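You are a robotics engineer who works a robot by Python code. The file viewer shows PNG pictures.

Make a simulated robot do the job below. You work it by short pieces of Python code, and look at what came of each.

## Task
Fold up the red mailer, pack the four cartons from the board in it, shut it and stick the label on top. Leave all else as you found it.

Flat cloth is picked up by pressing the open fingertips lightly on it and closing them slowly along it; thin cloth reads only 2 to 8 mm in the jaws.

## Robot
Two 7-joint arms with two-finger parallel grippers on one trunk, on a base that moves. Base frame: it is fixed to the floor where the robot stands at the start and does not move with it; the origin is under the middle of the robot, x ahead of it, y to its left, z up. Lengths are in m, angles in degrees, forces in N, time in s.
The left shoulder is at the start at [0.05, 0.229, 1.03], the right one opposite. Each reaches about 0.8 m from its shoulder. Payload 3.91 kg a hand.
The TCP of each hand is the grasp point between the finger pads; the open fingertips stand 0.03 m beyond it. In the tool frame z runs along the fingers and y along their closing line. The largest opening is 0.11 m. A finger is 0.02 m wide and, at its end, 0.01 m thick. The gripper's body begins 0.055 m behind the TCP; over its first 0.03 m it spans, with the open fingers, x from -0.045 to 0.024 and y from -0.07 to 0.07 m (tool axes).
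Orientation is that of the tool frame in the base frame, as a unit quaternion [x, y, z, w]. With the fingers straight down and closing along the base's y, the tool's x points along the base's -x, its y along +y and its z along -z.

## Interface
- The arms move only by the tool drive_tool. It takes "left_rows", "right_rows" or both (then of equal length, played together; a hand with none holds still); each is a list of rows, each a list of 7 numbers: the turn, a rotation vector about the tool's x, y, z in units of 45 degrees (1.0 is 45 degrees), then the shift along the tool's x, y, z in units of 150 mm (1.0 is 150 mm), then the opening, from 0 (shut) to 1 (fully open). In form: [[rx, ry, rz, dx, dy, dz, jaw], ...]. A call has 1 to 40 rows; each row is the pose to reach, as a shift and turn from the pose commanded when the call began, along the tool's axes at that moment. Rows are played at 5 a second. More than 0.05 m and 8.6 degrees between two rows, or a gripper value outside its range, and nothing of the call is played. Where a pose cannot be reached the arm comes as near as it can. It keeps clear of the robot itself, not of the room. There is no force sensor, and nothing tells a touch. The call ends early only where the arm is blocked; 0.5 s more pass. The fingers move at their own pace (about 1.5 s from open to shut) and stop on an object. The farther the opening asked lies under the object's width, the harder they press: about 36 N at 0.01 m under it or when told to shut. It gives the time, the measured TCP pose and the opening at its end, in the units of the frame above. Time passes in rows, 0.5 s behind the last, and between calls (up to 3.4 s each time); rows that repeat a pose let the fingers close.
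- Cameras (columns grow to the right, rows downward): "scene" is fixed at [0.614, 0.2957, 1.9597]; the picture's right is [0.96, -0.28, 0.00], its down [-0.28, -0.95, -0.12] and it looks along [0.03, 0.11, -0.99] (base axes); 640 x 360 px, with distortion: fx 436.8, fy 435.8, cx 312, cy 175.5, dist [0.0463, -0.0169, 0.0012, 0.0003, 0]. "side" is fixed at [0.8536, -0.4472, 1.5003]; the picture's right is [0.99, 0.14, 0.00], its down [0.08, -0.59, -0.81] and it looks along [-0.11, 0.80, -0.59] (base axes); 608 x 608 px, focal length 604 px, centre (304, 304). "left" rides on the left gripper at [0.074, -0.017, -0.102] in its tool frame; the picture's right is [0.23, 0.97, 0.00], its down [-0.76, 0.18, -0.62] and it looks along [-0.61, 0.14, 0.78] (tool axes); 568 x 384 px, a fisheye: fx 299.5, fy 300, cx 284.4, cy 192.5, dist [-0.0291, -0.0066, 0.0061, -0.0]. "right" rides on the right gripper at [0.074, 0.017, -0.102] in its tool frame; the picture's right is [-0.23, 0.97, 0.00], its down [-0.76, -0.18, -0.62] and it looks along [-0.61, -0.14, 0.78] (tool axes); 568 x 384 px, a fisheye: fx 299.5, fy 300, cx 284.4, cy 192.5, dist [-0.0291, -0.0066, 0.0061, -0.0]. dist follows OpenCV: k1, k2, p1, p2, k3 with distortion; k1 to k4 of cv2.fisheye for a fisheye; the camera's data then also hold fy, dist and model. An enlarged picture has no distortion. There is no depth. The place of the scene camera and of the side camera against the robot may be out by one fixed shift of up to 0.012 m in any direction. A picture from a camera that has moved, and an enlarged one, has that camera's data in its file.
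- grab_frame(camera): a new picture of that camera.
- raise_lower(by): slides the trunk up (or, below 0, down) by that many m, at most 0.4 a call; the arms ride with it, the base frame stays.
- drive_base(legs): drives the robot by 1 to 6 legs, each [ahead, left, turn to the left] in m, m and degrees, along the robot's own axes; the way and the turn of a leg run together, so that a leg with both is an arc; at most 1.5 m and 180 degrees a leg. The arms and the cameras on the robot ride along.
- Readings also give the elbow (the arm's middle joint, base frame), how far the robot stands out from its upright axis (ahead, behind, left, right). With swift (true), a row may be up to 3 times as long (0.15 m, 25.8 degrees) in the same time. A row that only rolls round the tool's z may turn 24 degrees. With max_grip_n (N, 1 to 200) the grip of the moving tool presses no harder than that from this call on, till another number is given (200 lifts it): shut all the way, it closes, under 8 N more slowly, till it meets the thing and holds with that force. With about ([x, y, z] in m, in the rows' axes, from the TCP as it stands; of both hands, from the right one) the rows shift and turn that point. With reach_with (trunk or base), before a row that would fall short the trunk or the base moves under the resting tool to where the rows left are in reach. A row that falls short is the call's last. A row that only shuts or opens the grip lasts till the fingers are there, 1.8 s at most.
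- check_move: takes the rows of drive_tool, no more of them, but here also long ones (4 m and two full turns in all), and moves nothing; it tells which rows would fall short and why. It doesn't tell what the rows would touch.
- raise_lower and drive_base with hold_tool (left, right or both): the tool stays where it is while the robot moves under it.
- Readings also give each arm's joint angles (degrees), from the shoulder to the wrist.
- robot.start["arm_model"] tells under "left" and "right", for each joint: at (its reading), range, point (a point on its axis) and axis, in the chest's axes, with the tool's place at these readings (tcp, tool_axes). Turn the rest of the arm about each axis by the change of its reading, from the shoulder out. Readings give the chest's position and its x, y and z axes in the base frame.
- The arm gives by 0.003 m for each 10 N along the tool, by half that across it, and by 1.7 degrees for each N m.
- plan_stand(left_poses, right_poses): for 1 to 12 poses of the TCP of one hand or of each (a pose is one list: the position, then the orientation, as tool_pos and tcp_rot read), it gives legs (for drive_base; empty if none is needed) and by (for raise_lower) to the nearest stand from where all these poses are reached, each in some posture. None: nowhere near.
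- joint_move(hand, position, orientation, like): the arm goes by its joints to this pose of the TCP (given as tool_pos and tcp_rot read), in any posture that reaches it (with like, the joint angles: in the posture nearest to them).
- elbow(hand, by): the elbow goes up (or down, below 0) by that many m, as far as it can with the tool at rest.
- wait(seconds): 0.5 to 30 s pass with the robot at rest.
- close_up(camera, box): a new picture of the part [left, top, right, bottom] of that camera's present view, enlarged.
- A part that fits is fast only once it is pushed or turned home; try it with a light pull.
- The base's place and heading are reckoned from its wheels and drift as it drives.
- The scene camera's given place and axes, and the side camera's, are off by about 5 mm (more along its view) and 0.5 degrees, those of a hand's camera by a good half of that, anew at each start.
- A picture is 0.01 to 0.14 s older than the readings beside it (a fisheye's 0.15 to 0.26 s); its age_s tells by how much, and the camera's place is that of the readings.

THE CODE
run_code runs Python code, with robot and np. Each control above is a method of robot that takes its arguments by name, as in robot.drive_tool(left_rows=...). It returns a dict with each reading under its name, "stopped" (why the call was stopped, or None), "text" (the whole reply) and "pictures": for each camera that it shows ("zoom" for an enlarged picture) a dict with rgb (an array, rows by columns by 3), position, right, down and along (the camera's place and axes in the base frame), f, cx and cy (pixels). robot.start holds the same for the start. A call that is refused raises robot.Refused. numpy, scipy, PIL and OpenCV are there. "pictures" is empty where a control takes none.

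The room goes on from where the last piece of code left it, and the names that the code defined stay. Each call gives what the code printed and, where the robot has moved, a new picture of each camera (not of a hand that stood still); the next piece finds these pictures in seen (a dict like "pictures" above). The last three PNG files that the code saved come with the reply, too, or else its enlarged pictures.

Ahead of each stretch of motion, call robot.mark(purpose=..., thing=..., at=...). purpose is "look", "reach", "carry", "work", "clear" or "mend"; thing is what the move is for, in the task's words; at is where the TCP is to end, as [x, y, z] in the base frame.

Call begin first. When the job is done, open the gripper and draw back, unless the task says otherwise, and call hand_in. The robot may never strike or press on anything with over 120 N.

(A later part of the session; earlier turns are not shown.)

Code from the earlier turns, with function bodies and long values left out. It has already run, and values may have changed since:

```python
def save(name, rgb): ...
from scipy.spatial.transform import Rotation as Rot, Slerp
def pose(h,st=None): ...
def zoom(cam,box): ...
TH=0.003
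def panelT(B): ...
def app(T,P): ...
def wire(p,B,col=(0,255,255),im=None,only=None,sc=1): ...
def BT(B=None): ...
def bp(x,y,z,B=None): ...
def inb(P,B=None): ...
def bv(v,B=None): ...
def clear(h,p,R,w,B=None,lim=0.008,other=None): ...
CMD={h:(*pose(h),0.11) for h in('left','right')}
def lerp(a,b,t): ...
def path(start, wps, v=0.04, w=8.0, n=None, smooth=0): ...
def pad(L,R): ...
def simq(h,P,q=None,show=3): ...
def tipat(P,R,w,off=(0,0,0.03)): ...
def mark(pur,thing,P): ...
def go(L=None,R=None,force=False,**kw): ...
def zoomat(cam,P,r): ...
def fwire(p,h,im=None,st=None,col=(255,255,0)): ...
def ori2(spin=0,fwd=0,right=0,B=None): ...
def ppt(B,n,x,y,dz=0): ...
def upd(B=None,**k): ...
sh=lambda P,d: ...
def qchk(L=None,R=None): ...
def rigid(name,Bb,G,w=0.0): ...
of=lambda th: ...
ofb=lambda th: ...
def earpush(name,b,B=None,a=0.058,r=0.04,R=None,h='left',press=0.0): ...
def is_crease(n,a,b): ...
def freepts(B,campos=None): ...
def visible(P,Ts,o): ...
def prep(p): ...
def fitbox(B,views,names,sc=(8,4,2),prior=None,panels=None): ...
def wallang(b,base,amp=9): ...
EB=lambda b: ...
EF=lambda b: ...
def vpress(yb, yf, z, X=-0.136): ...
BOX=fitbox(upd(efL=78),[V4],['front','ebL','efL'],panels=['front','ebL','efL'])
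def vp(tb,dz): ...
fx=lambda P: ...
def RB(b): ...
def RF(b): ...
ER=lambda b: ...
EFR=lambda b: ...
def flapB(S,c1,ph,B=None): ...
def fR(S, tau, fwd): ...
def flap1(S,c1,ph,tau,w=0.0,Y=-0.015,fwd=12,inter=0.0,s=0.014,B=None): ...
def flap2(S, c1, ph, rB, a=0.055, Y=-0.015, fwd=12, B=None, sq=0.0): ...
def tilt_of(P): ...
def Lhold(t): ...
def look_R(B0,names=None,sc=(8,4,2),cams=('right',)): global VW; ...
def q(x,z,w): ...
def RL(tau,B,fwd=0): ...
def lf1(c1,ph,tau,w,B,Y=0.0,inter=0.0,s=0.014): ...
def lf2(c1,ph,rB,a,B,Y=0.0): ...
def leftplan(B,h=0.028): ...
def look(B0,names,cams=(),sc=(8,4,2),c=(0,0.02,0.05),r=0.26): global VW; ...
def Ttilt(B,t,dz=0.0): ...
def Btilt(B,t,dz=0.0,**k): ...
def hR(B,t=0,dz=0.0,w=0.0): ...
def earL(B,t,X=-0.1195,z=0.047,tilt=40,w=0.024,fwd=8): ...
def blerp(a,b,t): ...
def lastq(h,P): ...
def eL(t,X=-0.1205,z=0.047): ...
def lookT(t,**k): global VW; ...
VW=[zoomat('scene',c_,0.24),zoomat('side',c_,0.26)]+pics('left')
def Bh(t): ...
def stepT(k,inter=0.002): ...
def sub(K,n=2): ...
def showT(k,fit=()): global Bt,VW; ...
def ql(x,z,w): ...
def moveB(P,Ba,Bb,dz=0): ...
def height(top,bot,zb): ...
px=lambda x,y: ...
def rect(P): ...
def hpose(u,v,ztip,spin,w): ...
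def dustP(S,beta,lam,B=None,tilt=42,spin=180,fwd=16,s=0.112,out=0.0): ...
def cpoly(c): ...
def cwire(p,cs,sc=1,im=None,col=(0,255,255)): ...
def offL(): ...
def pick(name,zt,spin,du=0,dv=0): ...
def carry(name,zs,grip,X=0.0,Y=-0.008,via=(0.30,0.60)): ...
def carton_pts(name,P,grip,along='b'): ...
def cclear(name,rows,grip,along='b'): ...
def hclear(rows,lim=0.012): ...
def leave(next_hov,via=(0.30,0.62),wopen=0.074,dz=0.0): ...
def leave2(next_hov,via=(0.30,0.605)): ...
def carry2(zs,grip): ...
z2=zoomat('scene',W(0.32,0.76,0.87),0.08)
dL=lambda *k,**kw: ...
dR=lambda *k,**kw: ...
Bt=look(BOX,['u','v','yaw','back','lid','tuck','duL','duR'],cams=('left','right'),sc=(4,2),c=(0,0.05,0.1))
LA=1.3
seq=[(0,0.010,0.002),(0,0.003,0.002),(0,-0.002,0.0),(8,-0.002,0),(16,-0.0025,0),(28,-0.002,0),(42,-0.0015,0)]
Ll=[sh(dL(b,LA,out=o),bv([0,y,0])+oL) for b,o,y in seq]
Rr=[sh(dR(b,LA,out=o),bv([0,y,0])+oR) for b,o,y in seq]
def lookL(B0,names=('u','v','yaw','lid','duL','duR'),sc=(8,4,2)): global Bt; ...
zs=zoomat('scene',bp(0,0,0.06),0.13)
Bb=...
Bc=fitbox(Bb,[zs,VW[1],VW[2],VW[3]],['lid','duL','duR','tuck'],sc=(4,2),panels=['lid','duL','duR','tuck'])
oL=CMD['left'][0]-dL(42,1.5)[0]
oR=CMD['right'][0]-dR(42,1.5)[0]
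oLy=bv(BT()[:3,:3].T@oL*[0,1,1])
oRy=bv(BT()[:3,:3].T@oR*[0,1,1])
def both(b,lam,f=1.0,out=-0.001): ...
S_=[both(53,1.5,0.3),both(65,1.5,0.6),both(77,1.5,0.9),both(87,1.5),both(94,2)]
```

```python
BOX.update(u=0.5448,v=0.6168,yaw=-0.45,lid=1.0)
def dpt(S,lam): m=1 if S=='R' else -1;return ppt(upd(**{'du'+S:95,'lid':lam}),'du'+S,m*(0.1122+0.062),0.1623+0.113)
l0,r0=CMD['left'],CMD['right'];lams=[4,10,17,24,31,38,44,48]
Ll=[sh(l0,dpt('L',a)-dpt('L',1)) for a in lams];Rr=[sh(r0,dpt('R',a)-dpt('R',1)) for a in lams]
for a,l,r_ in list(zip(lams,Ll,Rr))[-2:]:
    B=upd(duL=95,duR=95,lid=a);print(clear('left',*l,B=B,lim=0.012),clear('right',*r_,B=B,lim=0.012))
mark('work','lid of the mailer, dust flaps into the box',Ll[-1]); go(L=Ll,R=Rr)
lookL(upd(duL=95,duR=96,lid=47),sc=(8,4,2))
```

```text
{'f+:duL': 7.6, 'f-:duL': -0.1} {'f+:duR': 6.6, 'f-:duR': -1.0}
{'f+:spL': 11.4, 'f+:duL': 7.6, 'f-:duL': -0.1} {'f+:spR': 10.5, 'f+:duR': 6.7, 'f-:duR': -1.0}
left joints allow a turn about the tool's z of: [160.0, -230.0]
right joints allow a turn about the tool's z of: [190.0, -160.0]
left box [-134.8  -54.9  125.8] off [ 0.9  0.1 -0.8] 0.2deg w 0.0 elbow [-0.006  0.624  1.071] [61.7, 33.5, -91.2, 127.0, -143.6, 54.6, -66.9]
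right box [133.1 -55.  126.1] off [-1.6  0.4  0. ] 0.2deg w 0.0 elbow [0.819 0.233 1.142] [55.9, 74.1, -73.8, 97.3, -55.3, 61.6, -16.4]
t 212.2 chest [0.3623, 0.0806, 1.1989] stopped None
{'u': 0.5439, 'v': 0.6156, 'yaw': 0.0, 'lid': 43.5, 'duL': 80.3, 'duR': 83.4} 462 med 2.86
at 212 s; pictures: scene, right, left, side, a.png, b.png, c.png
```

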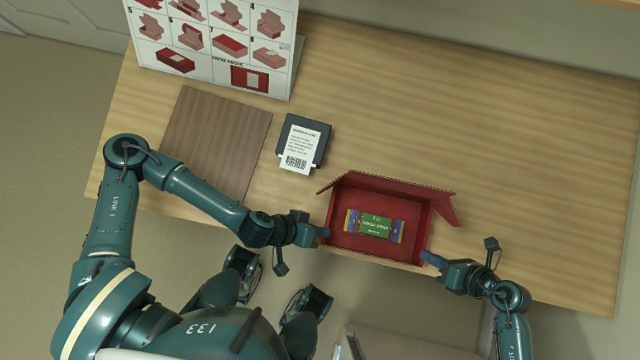

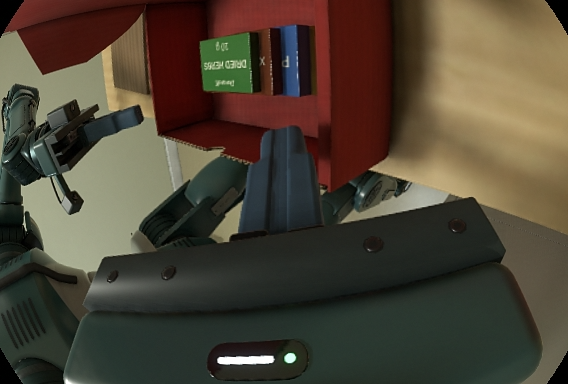

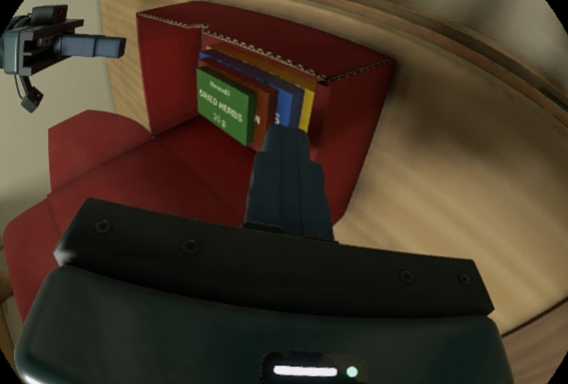

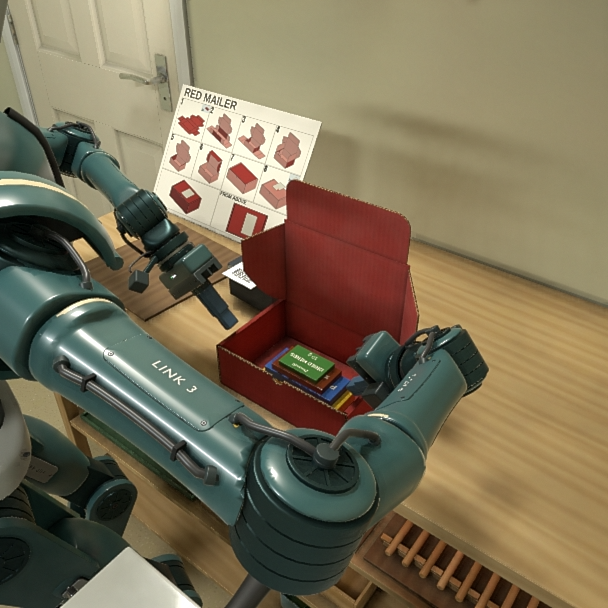

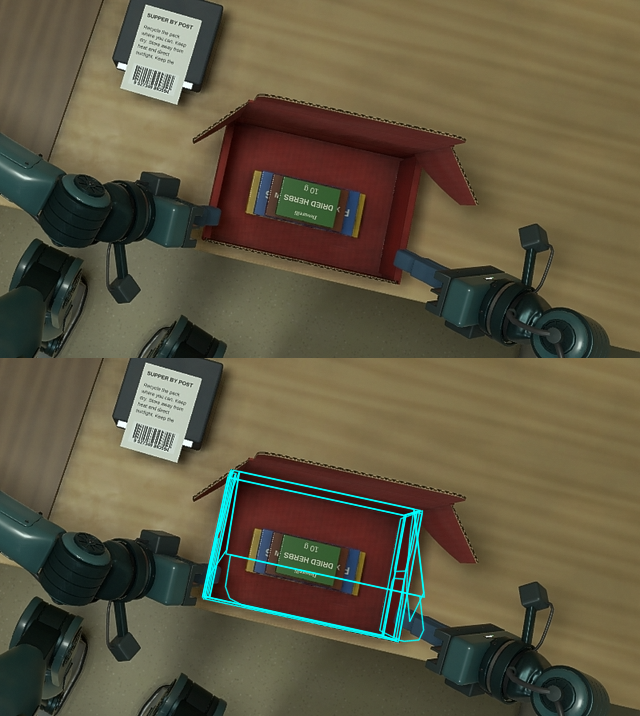

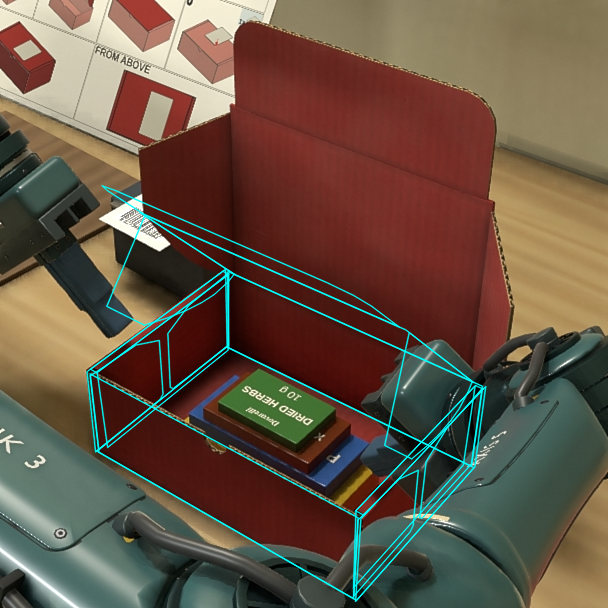

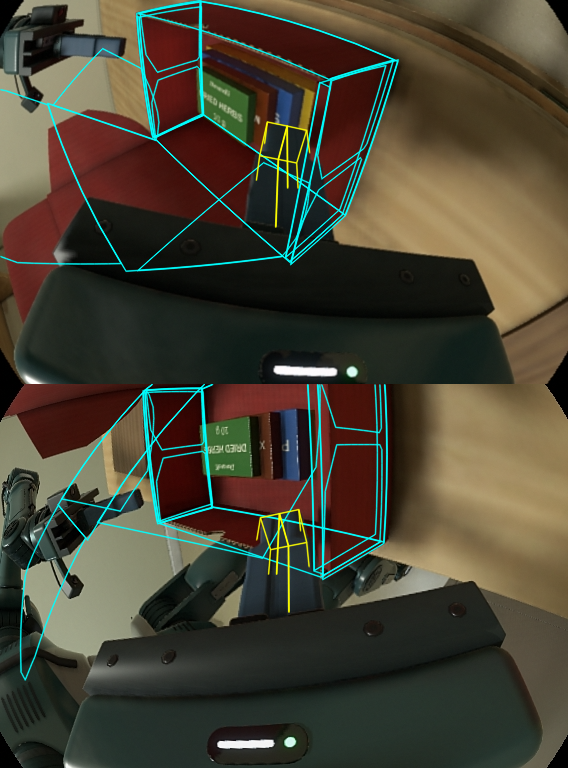

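```python
lookL(upd(duL=48,duR=50,lid=3),sc=(6,3,2))
```

```text
{'u': 0.5443, 'v': 0.6157, 'yaw': -0.0, 'lid': 2.3, 'duL': 47.4, 'duR': 50.3} 688 med 1.51
at 212 s; pictures: a.png, b.png, c.png
```

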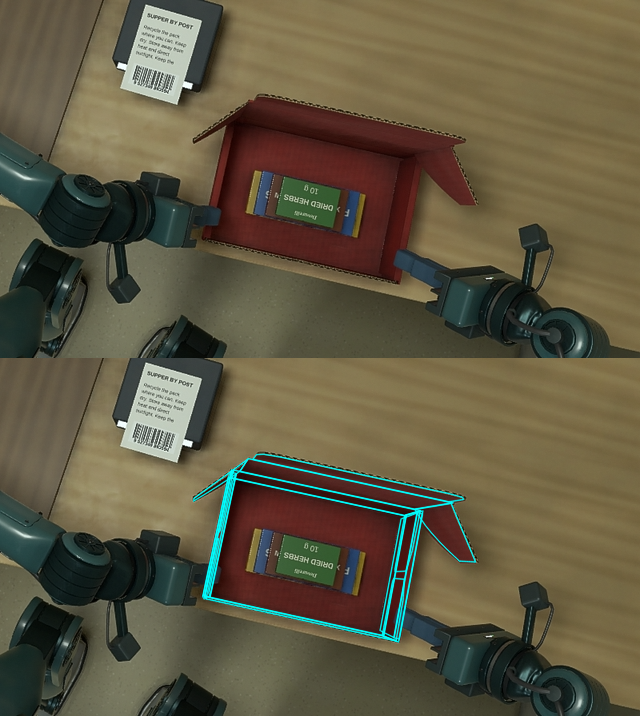

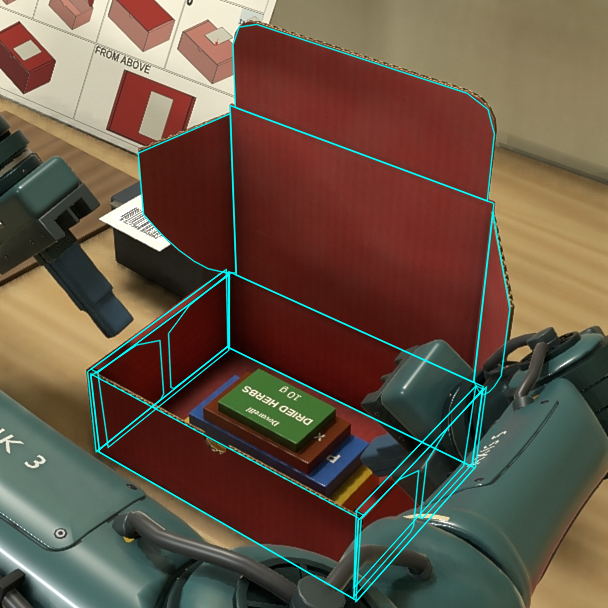

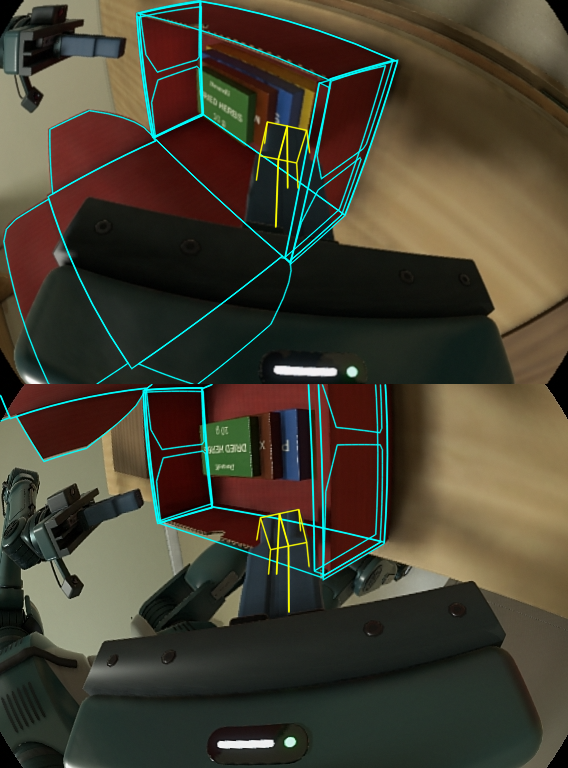

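```python
BOX.update(u=0.5444,v=0.6158,yaw=-0.1,lid=2.3,duL=47.4,duR=50.3)
def Rd(S):
    m=1 if S=='R' else -1
    R=ori2(180,16,-42) if S=='R' else ori2(0,10,42)
    return Rot.from_rotvec([0,0,np.radians(-4*m)]).as_matrix()@R
def cornerP(S,P):
    R=Rd(S);m=1 if S=='R' else -1;ydir=np.sign(R[:,1]@bv([-m,0,0]));return tipat(P,R,0.0,(-0.01*m,ydir*0.01,0.03))
SD=0.130
def nearP(S,beta,lam=2.3,out=0.0,d=0.018):
    m=1 if S=='R' else -1;P=ppt(upd(**{'du'+S:beta,'lid':lam}),'du'+S,m*(0.1122+d),0.1623+SD-0.002,-TH/2)
    return sh(cornerP(S,P),bv([m*out,0,0]))
RW={}
for S,h in(('L','left'),('R','right')):
    m=1 if S=='R' else -1
    rows=path(CMD[h],[cornerP(S,bp(m*0.165,-0.035,0.145)),cornerP(S,bp(m*0.185,0.045,0.205)),nearP(S,49,out=0.012)],v=0.03,smooth=1,n=9)
    rows+=[nearP(S,49,out=0.003),nearP(S,65),nearP(S,80),nearP(S,94,out=-0.0005),nearP(S,94,out=-0.0035)]
    RW[h]=rows
    for r_ in rows[:10]: print(S,np.round(inb(r_[0])*1e3),clear(h,*r_,lim=0.01))
    print(clear(h,*rows[-1],B=upd(duL=94,duR=94),lim=0.012))
print(qchk(RW['left'],RW['right']))
```

```text
L [-155.  -45.  138.] {}
L [-174.  -38.  150.] {}
L [-187.  -24.  164.] {}
L [-198.   -8.  178.] {}
L [-203.   10.  192.] {}
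L [-208.   29.  206.] {}
L [-203.   49.  219.] {}
L [-187.   62.  225.] {}
L [-165.   72.  227.] {'f-:duL': 8.3}
L [-156.   72.  227.] {'f+:duL': 7.5, 'f-:duL': 1.7}
{'f+:lid': 5.3, 'f+:duL': 3.9, 'f-:lid': 0.2, 'f-:duL': -1.0}
R [154. -47. 138.] {}
R [173. -40. 150.] {}
R [187. -26. 164.] {}
R [198. -11. 179.] {}
R [203.   8. 193.] {}
R [207.  27. 207.] {}
R [203.  47. 220.] {}
R [187.  60. 225.] {}
R [165.  70. 228.] {'f-:duR': 9.6}
R [156.  70. 228.] {'f+:duR': 9.3, 'f-:duR': 2.7}
{'f+:lid': 5.4, 'f+:duR': 3.9, 'f-:lid': -0.2, 'f-:duR': -1.1}
(True, '')
at 212 s; pictures: scene, side
```

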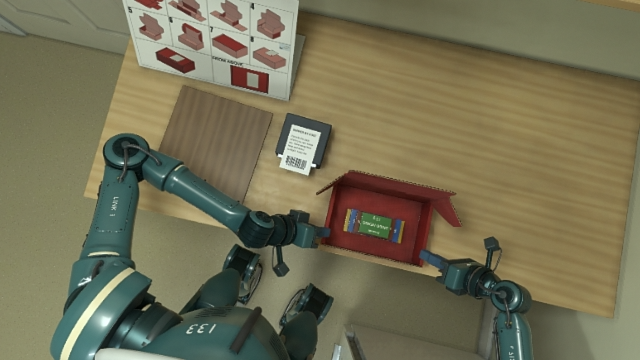

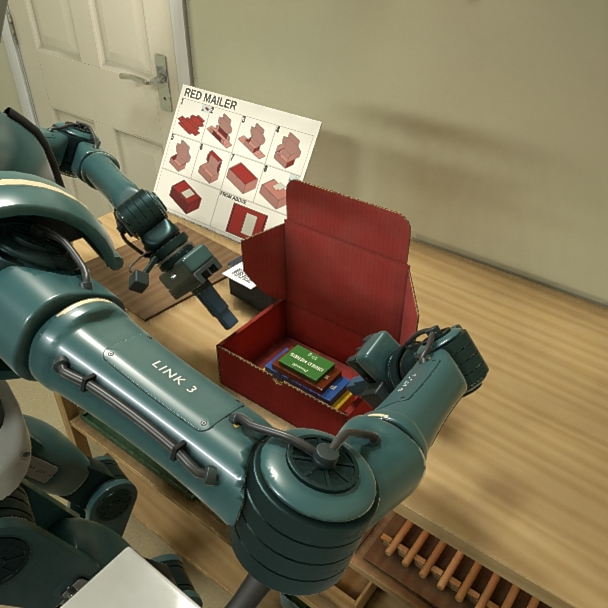

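```python
mark('mend','dust flaps of the lid',RW['left'][-1]); go(L=RW['left'],R=RW['right'])
lookL(upd(duL=94,duR=94,lid=2),sc=(6,3,2))
```

```text
left joints allow a turn about the tool's z of: [170.0, -300.0]
right joints allow a turn about the tool's z of: [180.0, -170.0]
left box [-139.4   67.2  226.8] off [-2.5  0.8 -0.1] 0.6deg w 0.0 elbow [-0.021  0.646  1.153] [79.6, 37.4, -83.9, 114.7, -112.1, 53.0, -82.8]
right box [139.8  62.7 226.9] off [ 3.  -1.9 -0.6] 0.4deg w 0.0 elbow [0.805 0.329 1.153] [74.6, 57.1, -72.5, 78.2, -58.3, 74.8, -3.0]
t 215.4 chest [0.3634, 0.0798, 1.1955] stopped None
{'u': 0.5434, 'v': 0.6172, 'yaw': 0.1, 'lid': 3.3, 'duL': 88.8, 'duR': 91.8} 557 med 1.82
at 215 s; pictures: scene, right, left, side, a.png, b.png, c.png
```

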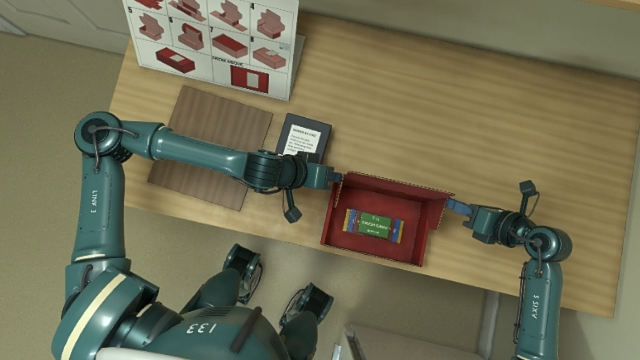

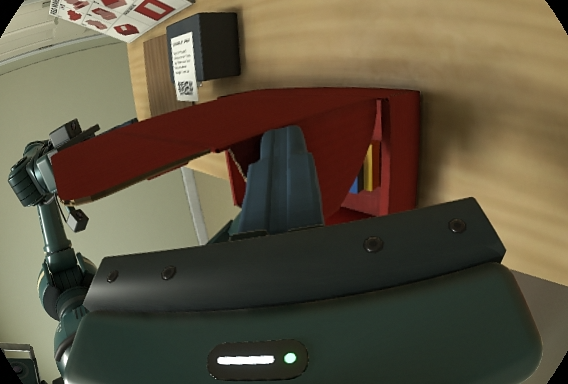

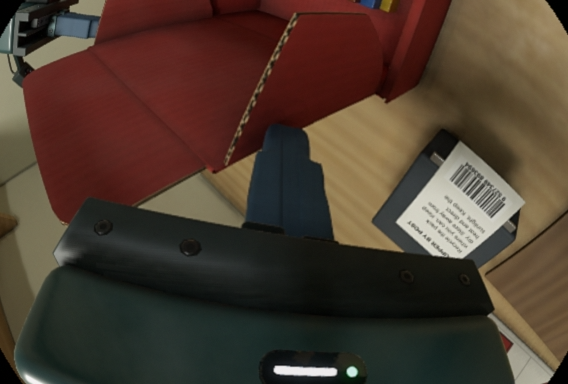

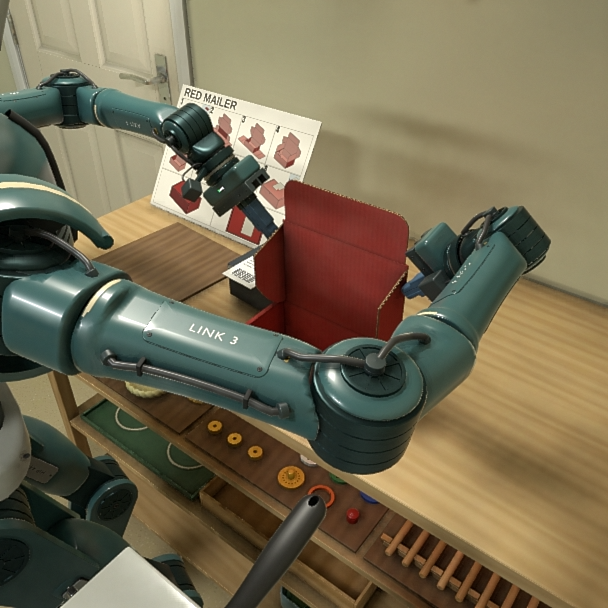

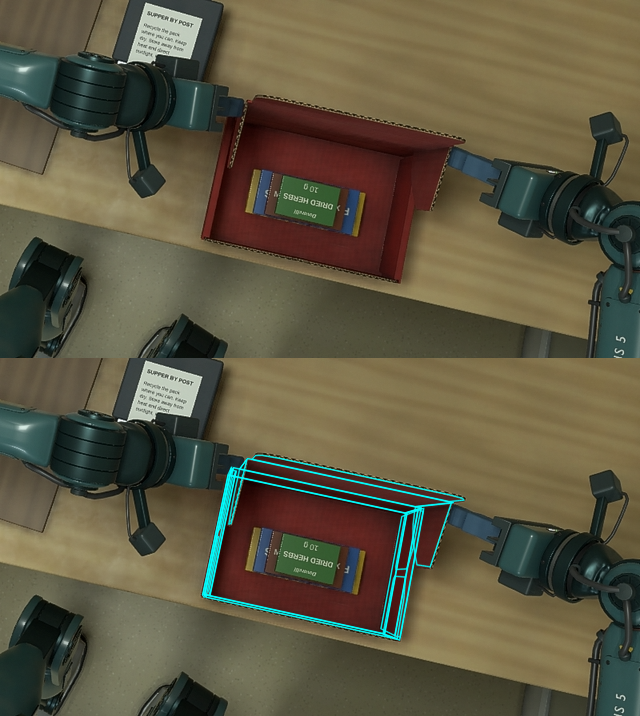

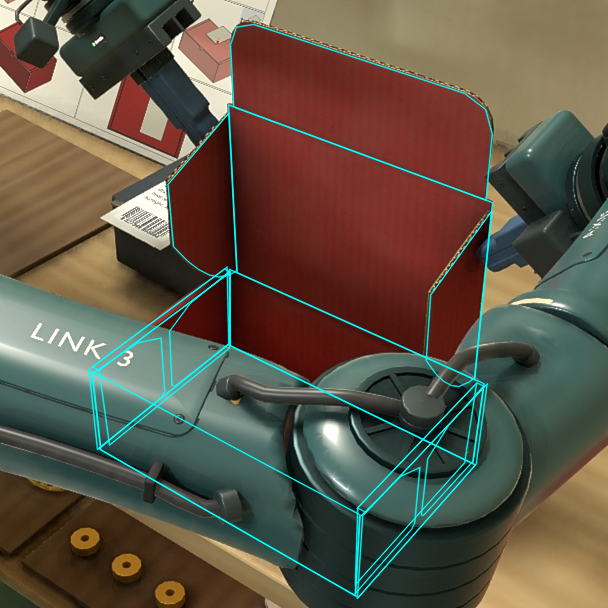

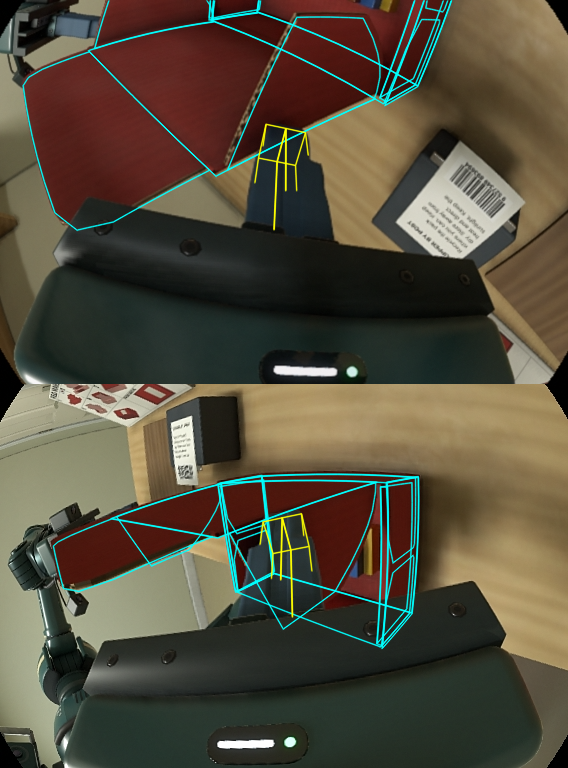

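```python
BOX.update(u=0.5438,v=0.6166,yaw=0.0,lid=3.0)
def yawabout(P,piv,deg):
    R=Rot.from_rotvec([0,0,np.radians(deg)]).as_matrix();return (piv+R@(P[0]-piv),R@P[1],P[2])
def lidpt(S,lam,d=0.008,s=SD): m=1 if S=='R' else -1;return ppt(upd(lid=lam),'lid',m*0.1137,0.1623+s,d)
l0=sh(yawabout(CMD['left'],lidpt('L',3,0.002),4.5),bv([0.001,0,0]));r0=sh(yawabout(CMD['right'],lidpt('R',3,0.002),-2),bv([-0.001,0,0]))
def sq(lam,out=0.0): return sh(l0,lidpt('L',lam)-lidpt('L',3)+bv([-out,0,0])),sh(r0,lidpt('R',lam)-lidpt('R',3)+bv([out,0,0]))
S_=[sq(a) for a in(3,5,10,16,23,30)]
mark('work','lid of the mailer, dust flaps into the box',S_[-1][0]); go(L=[s[0] for s in S_],R=[s[1] for s in S_])
lookL(upd(duL=93,duR=93,lid=30),sc=(6,3,2))
```

```text
left joints allow a turn about the tool's z of: [180.0, -280.0]
right joints allow a turn about the tool's z of: [180.0, -170.0]
left box [-138.     7.5  207.4] off [-3.7  0.8  0.5] 0.5deg w 0.0 elbow [-0.006  0.644  1.133] [75.6, 35.1, -86.2, 125.8, -129.8, 59.4, -62.2]
right box [138.2   4.2 209. ] off [ 2.2 -1.2  1.5] 1.1deg w 0.0 elbow [0.82  0.265 1.162] [68.9, 68.8, -72.3, 93.3, -57.9, 67.4, -1.4]
t 217.0 chest [0.362, 0.0803, 1.1982] stopped None
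{'u': 0.5425, 'v': 0.6099, 'yaw': -0.1, 'lid': 26.4, 'duL': 97.8, 'duR': 95.9} 574 med 2.92
at 217 s; pictures: scene, right, left, side, a.png, b.png, c.png
```

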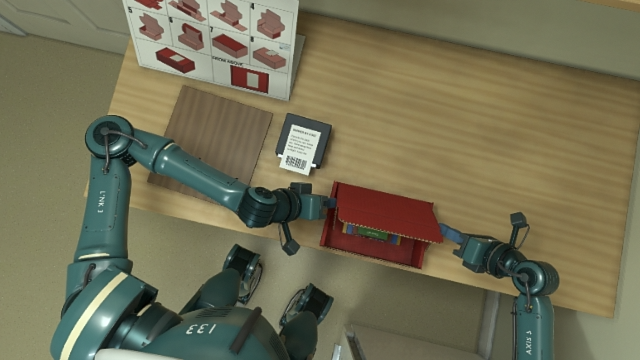

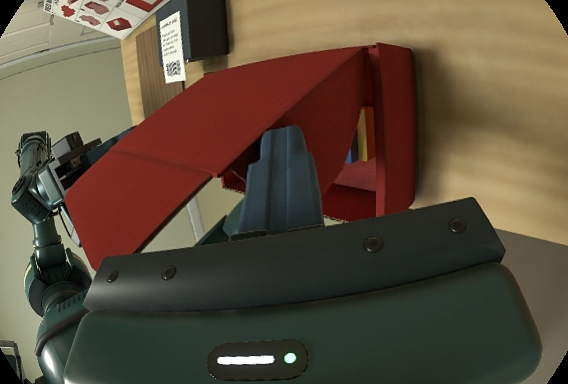

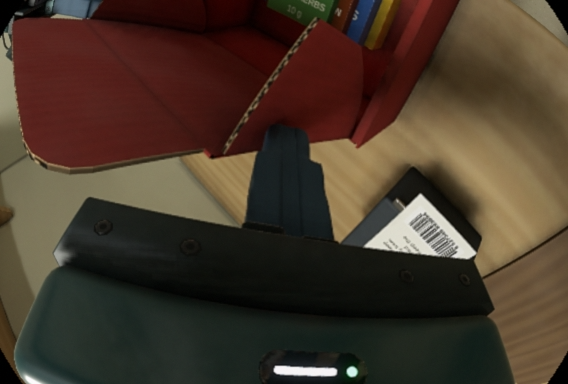

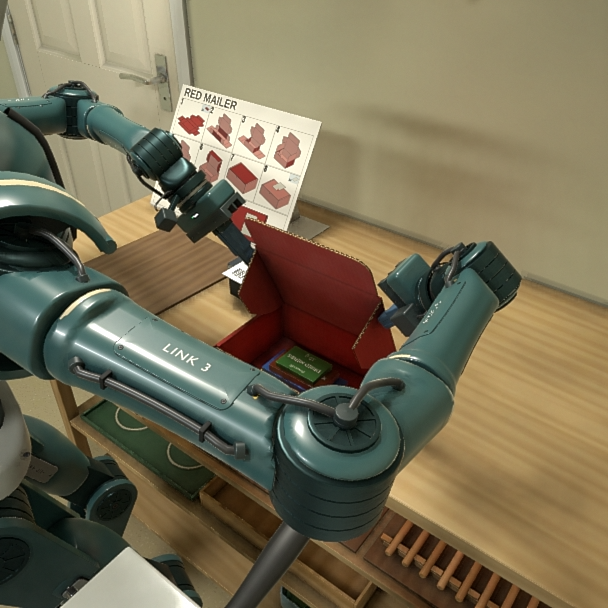

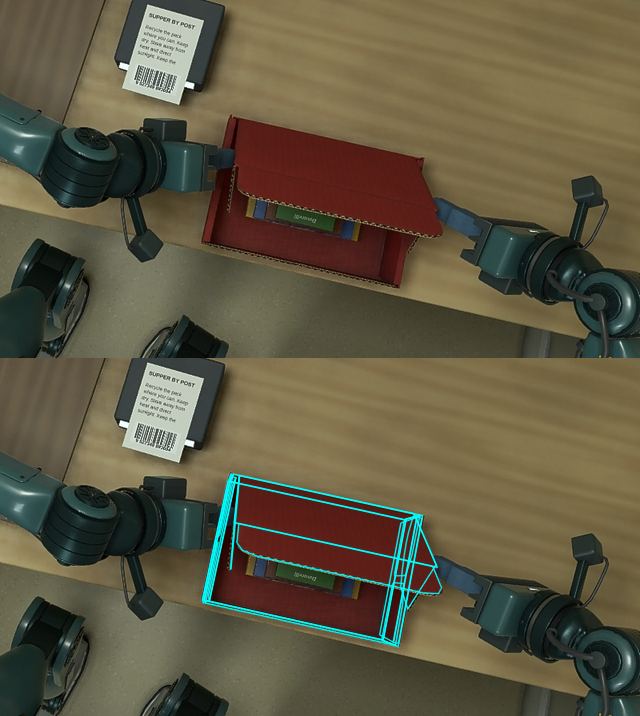

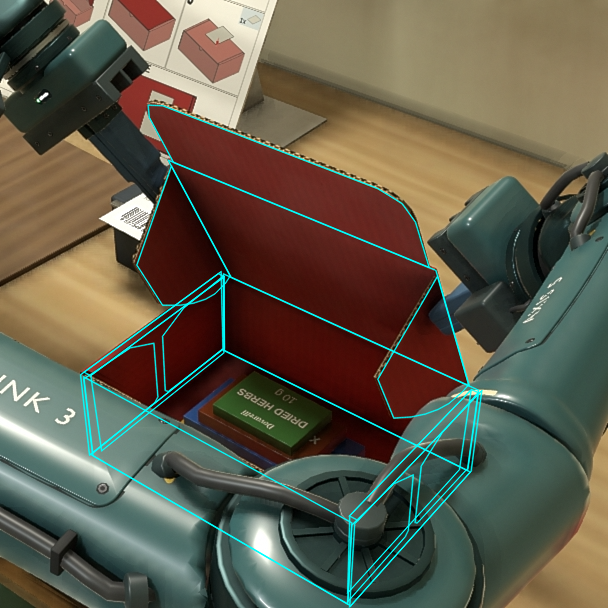

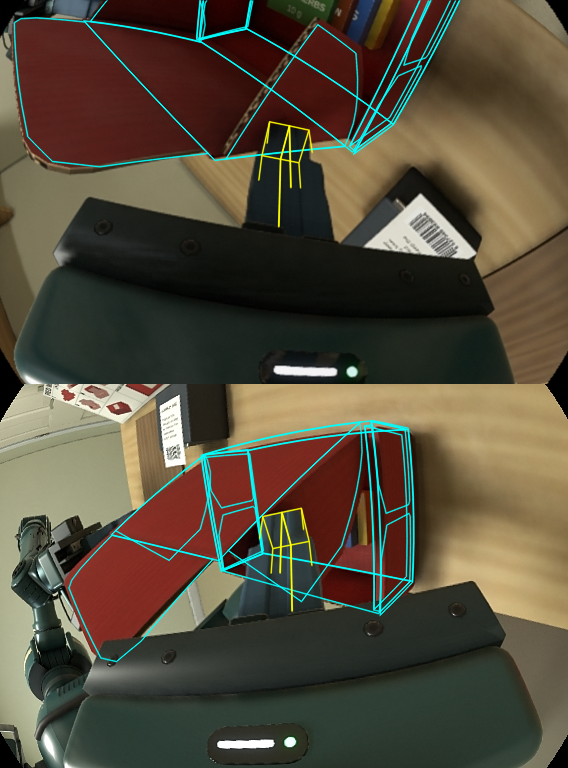

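```python
def sq(lam,out=0.0,dy=0.0):
    d=0.006
    return sh(l0,lidpt('L',lam,d)-lidpt('L',3,d)+bv([-out,dy,0])),sh(r0,lidpt('R',lam,d)-lidpt('R',3,d)+bv([out,dy,0]))
S_=[sq(a,0,dy) for a,dy in((37,0.001),(45,0.002),(53,0.003),(61,0.003),(68,0.003),(74,0.003))]
B=upd(duL=96,duR=96,lid=74,v=0.6196);print(clear('left',*S_[-1][0],B=B,lim=0.015),clear('right',*S_[-1][1],B=B,lim=0.015))
mark('work','lid of the mailer, dust flaps into the box',S_[-1][0]); go(L=[s[0] for s in S_],R=[s[1] for s in S_])
lookL(upd(duL=94,duR=94,lid=74,v=0.6196),names=('u','v','yaw','lid','tuck'),sc=(6,3,2))
```

```text
{'f+:lid': 8.1, 'f+:spL': 13.9, 'f+:duL': 1.7, 'f-:lid': -0.9, 'f-:tuck': 13.3, 'f-:duL': -1.5} {'f+:lid': 7.4, 'f+:spR': 14.2, 'f+:duR': 3.8, 'f-:lid': -1.0, 'f-:tuck': 13.6, 'f-:duR': -1.3}
left joints allow a turn about the tool's z of: [170.0, -280.0]
right joints allow a turn about the tool's z of: [190.0, -160.0]
left box [-135.8  -47.5  129.6] off [-1.5  0.6  0.6] 0.4deg w 0.0 elbow [0.004 0.628 1.074] [63.3, 31.5, -93.0, 128.4, -150.3, 61.2, -53.7]
right box [138.2 -49.1 131.1] off [2.1 0.3 1.4] 0.7deg w 0.0 elbow [0.824 0.227 1.152] [57.3, 75.5, -75.1, 99.1, -56.2, 57.1, -11.3]
t 218.6 chest [0.3619, 0.0806, 1.1982] stopped None
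{'u': 0.5427, 'v': 0.6123, 'yaw': 0.2, 'lid': 70.5, 'tuck': -0.6} 360 med 1.9
at 219 s; pictures: scene, right, left, side, a.png, b.png, c.png
```

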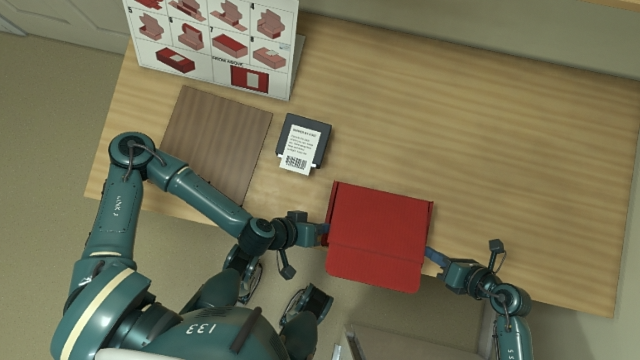

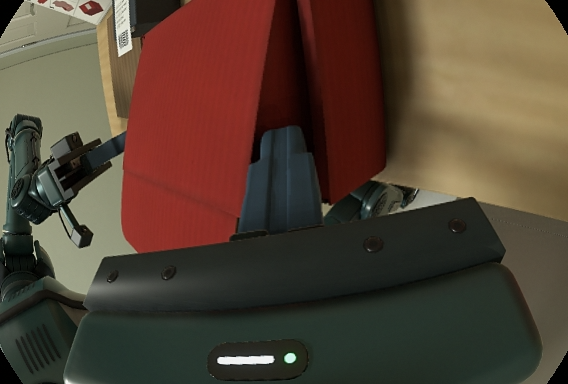

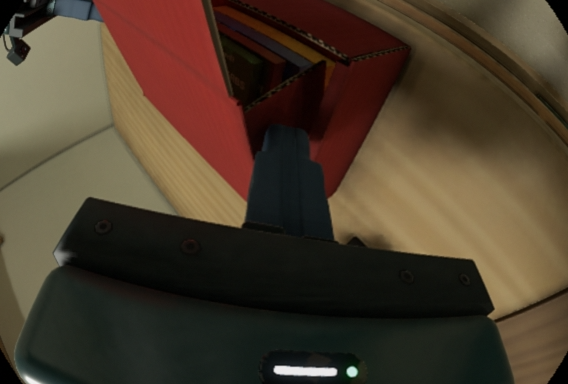

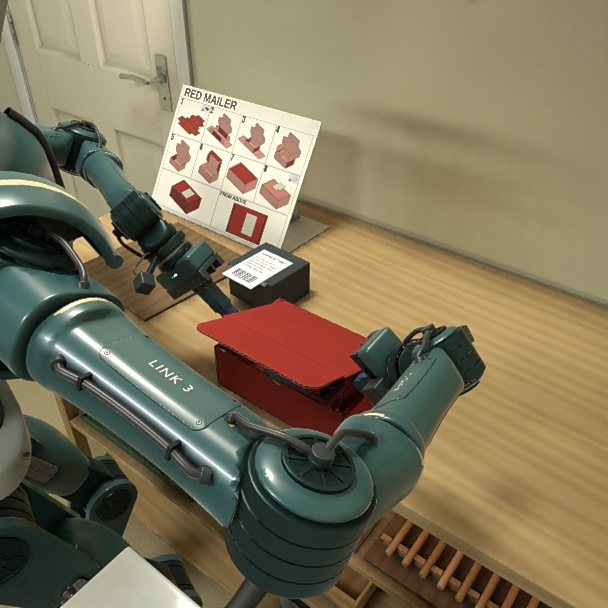

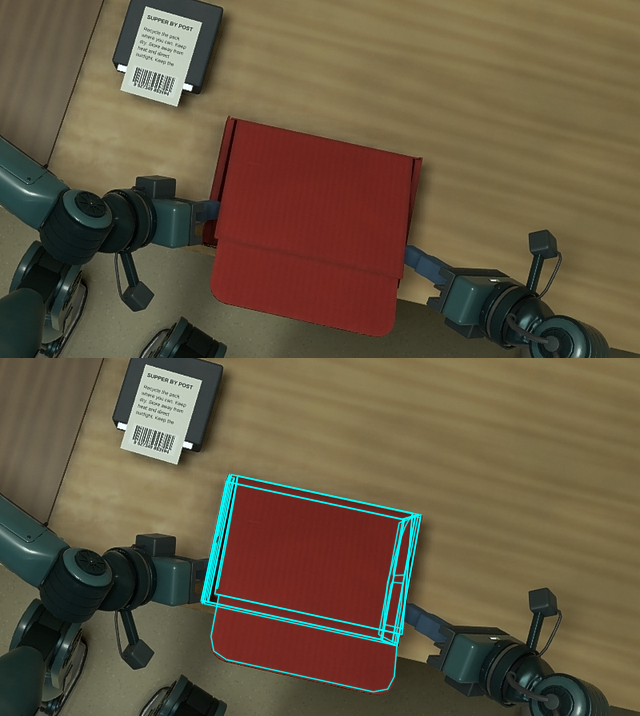

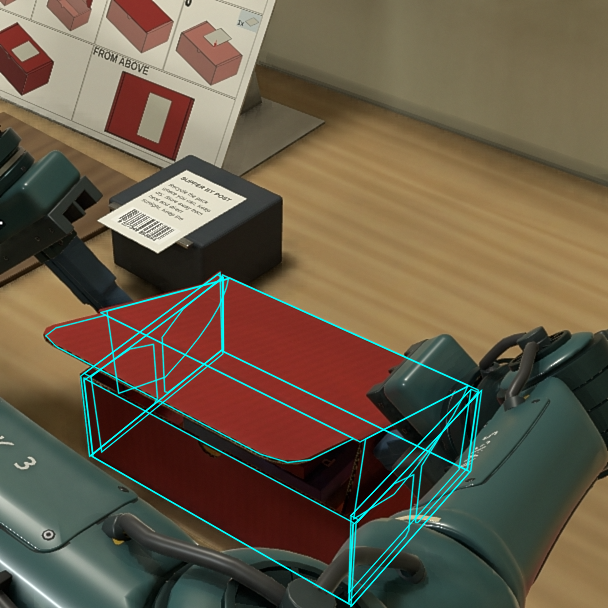

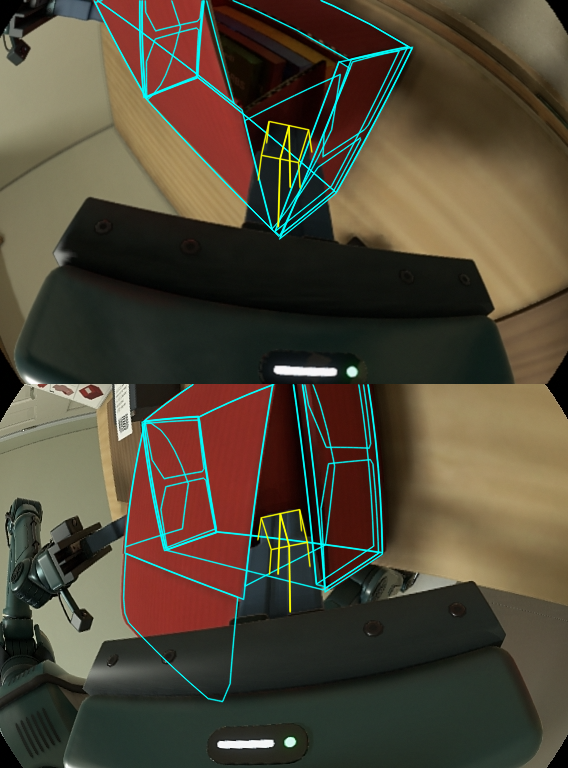

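```python
BOX.update(u=0.5427,v=0.6123,yaw=0.2,lid=70.5,tuck=-0.5,duL=91,duR=91)
loc={}
for S,h in(('L','left'),('R','right')):
    m=1 if S=='R' else -1;p,R=pose(h);ydir=np.sign(R[:,1]@bv([-m,0,0]));P=p+R@[0,ydir*0.01,0.03]
    loc[S]=app(np.linalg.inv(panelT(BOX)['lid']),P);print(S,np.round(loc[S]*1e3,1))
l1,r1=CMD['left'],CMD['right']
def sq2(lam,out):
    f=lambda S,a:ppt(upd(lid=a),'lid',*loc[S])
    return sh(l1,f('L',lam)-f('L',70.5)+bv([-out,0,0])),sh(r1,f('R',lam)-f('R',70.5)+bv([out,0,0]))
S_=[sq2(a,o) for a,o in((66,0.0005),(59,0.001),(52,0.001),(48,0.0015),(47,0.003),(47,0.005),(47,0.008),(47,0.014))]
mark('work','lid of the mailer',S_[-1][0]); go(L=[s[0] for s in S_],R=[s[1] for s in S_])
lookL(upd(lid=46),names=('u','v','yaw','lid','tuck'),sc=(8,4,2))
```

```text
L [-108.1  284.6   11.3]
R [112.4 286.9  10.3]
left joints allow a turn about the tool's z of: [180.0, -250.0]
right joints allow a turn about the tool's z of: [180.0, -170.0]
left box [-146.9  -19.8  173.6] off [ 0.5  1.  -0.1] 0.2deg w 0.0 elbow [-0.015  0.637  1.108] [70.5, 35.7, -89.8, 130.9, -139.8, 60.1, -56.7]
right box [151.7 -22.3 173.3] off [ 0.7 -0.  -1.6] 0.4deg w 0.0 elbow [0.822 0.241 1.151] [62.3, 73.2, -72.0, 95.3, -56.0, 64.7, -7.7]
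t 220.5 chest [0.3628, 0.0807, 1.1986] stopped None
{'u': 0.5415, 'v': 0.613, 'yaw': 0.4, 'lid': 48.8, 'tuck': -0.5} 509 med 2.79
at 221 s; pictures: scene, right, left, side, a.png, b.png, c.png
```

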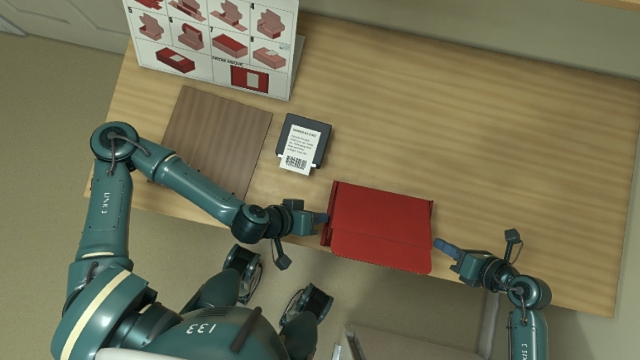

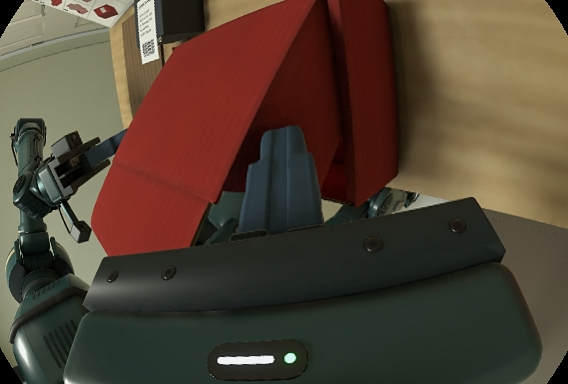

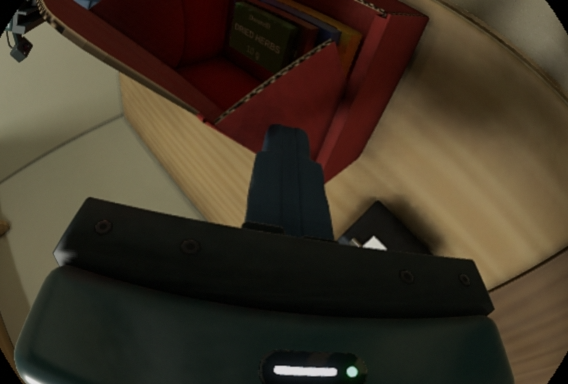

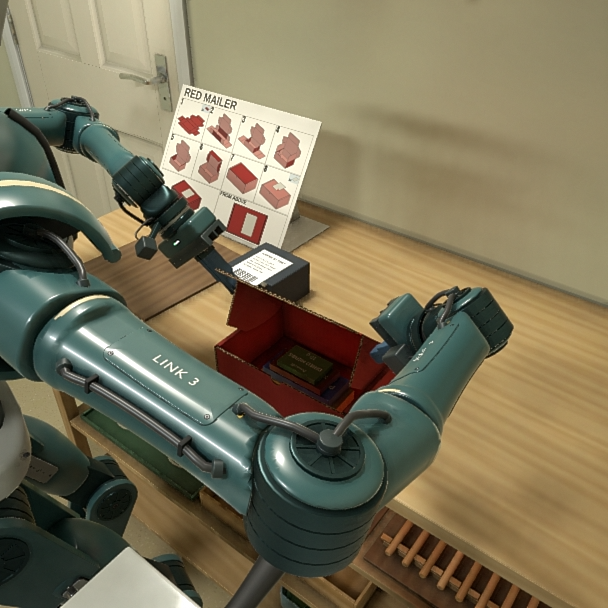

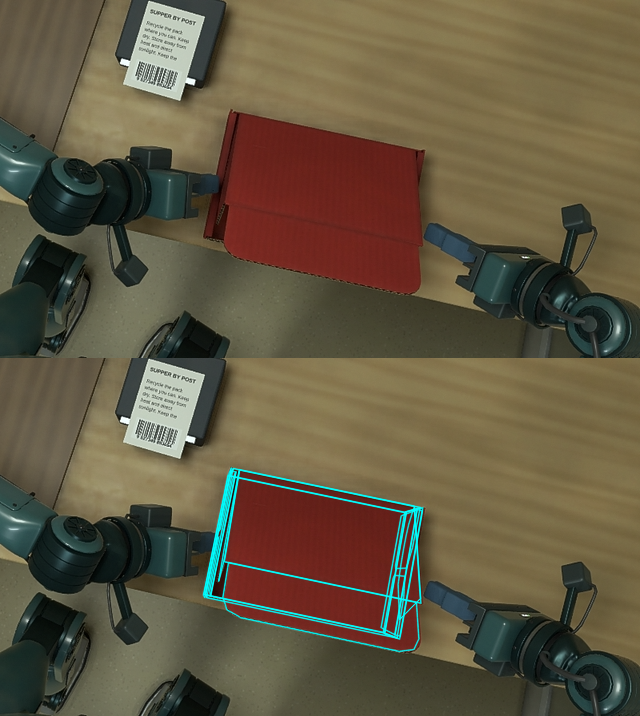

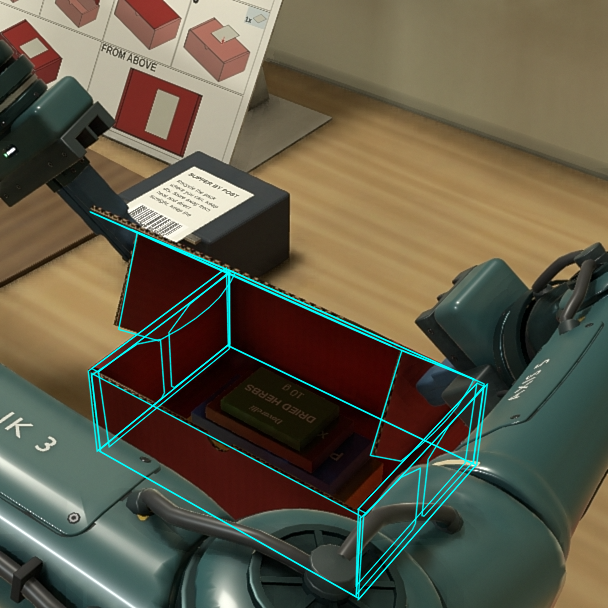

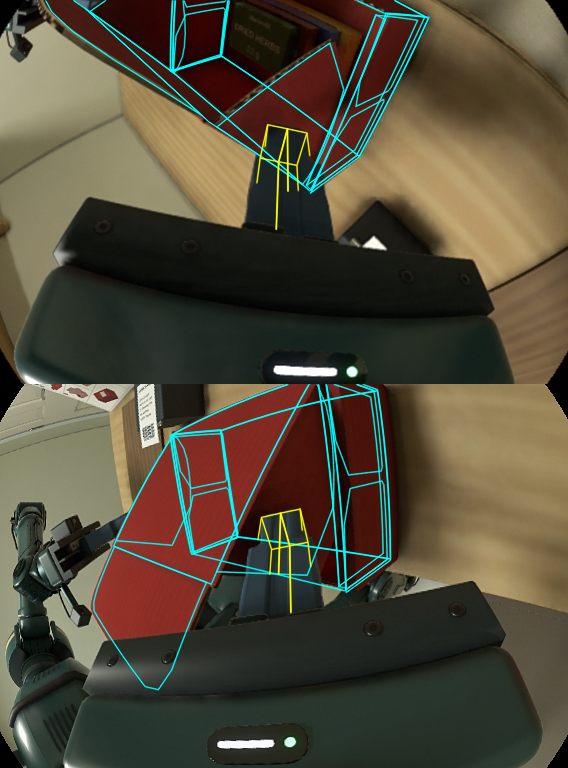

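```python
BOX.update(u=0.5418,v=0.613,yaw=0.35,lid=48.8,tuck=-0.5,duL=90,duR=90)
WO=0.11
def poseA(lam,th,fwd,tilt,ov=0.009,inter=0.0):
    Bb=upd(lid=lam,tuck=th);R=ori2(90,fwd,tilt);n=-R[:,1]     # pad normal of the front finger
    Ps=[ppt(Bb,'tuck',0,0.3956,d) for d in(-TH/2,TH/2)];P=min(Ps,key=lambda p:p@n)
    return sh(tipat(P,R,WO,(0,WO/2,0.03-ov)),n*inter)
KA=[(49,0,-20,12),(49,10,-17,12),(49,20,-13,12),(49,32,-7,11),(49,45,0,10),(49,58,6,8),(49,70,11,6),(49,82,14,5),(49.5,93,15,4),(52,102,16,3),(57,105,18,2)]
for k in KA:
    P=poseA(*k);print(k,np.round(inb(P[0])*1e3),clear('left',*P,B=upd(lid=k[0],tuck=k[1]),lim=0.015))
preA=sh(poseA(*KA[0]),poseA(*KA[0])[1][:,1]*0.014)
c=CMD['left']
Ll=path(c,[(bp(-0.165,-0.03,0.25),lerp(c,preA,0.3)[1],0.04),(bp(-0.10,-0.06,0.30),lerp(c,preA,0.75)[1],WO),sh(preA,-preA[1][:,2]*0.035),preA],v=0.035,w=8,smooth=2)
Rb=ori2(180,-10,-14);blk=tipat(bp(0,0.0855,0.064),Rb,0.05,(-0.01,0,0.03))
c=CMD['right']
Rr=path(c,[(bp(0.16,0.05,0.185),lerp(c,blk,0.45)[1],0.02),(bp(0.03,0.125,0.16),Rb,0.05),sh(blk,bv([0,0.012,0.01])),blk],v=0.035,w=8,smooth=2)
Ll,Rr=pad(Ll,Rr)
for l,r_ in zip(Ll,Rr): print(np.round(inb(l[0])*1e3),clear('left',*l,lim=0.015,other=r_),'|',np.round(inb(r_[0])*1e3),clear('right',*r_,lim=0.012))
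print(qchk(Ll+[poseA(*k) for k in KA],Rr)); simq('left',Ll+[poseA(*k) for k in KA],show=5)
print([clear('left',*poseA(*k),lim=-1,other=blk) for k in KA])
```

```text
(49, 0, -20, 12) [ -4. -34. 237.] {'f+:tuck': 0.1}
(49, 10, -17, 12) [ -4. -41. 230.] {'f+:tuck': 0.1}
(49, 20, -13, 12) [ -4. -47. 222.] {'f+:tuck': 0.1}
(49, 32, -7, 11) [ -4. -52. 213.] {'f+:tuck': 0.0, 'f-:lid': 11.9}
(49, 45, 0, 10) [ -4. -55. 206.] {'f+:tuck': 0.0, 'f-:lid': 12.6}
(49, 58, 6, 8) [ -3. -55. 196.] {'f+:tuck': 0.0, 'f-:lid': 11.0}
(49, 70, 11, 6) [ -2. -52. 186.] {'f+:tuck': 0.2, 'f-:lid': 11.0}
(49, 82, 14, 5) [ -2. -45. 175.] {'f+:tuck': 0.3, 'f-:lid': 10.8}
(49.5, 93, 15, 4) [ -1. -36. 165.] {'f+:tuck': 0.6, 'f-:lid': 10.6}
(52, 102, 16, 3) [ -1. -29. 152.] {'f+:tuck': 0.8, 'f-:lid': 10.1}
(57, 105, 18, 2) [ -1. -29. 138.] {'f+:front': 6.9, 'f+:tuck': 1.0, 'f-:lid': 7.2}
[-151.  -23.  193.] {'f-:lid': 7.2, 'f-:duL': 5.7} | [155.   8. 179.] {}
[-156.  -26.  212.] {} | [152.  38. 181.] {}
[-158.  -28.  229.] {} | [132.  62. 179.] {}
[-156.  -32.  244.] {} | [107.  81. 175.] {}
[-150.  -36.  256.] {} | [ 80.  96. 170.] {}
[-142.  -40.  266.] {} | [ 52. 110. 161.] {}
[-132.  -45.  275.] {} | [ 27. 119. 144.] {}
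[-121.  -50.  283.] {} | [ 13. 115. 117.] {}
[-107.  -53.  289.] {} | [  7. 100.  91.] {'f+:back': 0.3, 'f+:lid': 4.2, 'f-:back': 2.6, 'f-:lid': 5.2}
[-91. -53. 292.] {} | [  7. 100.  91.] {'f+:back': 0.3, 'f+:lid': 4.2, 'f-:back': 2.6, 'f-:lid': 5.2}
[-71. -51. 291.] {} | [  7. 100.  91.] {'f+:back': 0.3, 'f+:lid': 4.2, 'f-:back': 2.6, 'f-:lid': 5.2}
[-45. -45. 284.] {} | [  7. 100.  91.] {'f+:back': 0.3, 'f+:lid': 4.2, 'f-:back': 2.6, 'f-:lid': 5.2}
[-17. -39. 271.] {} | [  7. 100.  91.] {'f+:back': 0.3, 'f+:lid': 4.2, 'f-:back': 2.6, 'f-:lid': 5.2}
[ -4. -47. 242.] {'f+:tuck': 14.5} | [  7. 100.  91.] {'f+:back': 0.3, 'f+:lid': 4.2, 'f-:back': 2.6, 'f-:lid': 5.2}
(True, '')
left 0 [  73   34  -87  132 -133   66  -51] err 0mm 0 elbow [-0.01  0.64  1.12]
left 5 [  82   22  -74  122 -102   88  -21] err 0mm 0 elbow [0.06 0.66 1.16]
left 10 [ 84   6 -70  97 -87  94   5] err 0mm 0 elbow [0.15 0.65 1.17]
left 15 [ 80  -5 -75  77 -89  88   9] err 0mm 0 elbow [0.2  0.63 1.15]
left 20 [  85  -11  -90   85 -107   89   22] err 0mm 0 elbow [0.23 0.62 1.17]
left 24 [  83  -14  -98   79 -113   87   22] err 0mm 0 elbow [0.25 0.61 1.16]
[{}, {}, {}, {}, {}, {}, {}, {}, {'hands': 35.5}, {'hands': 28.1}, {'hands': 30.8}]
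at 221 s; pictures: scene, side
```

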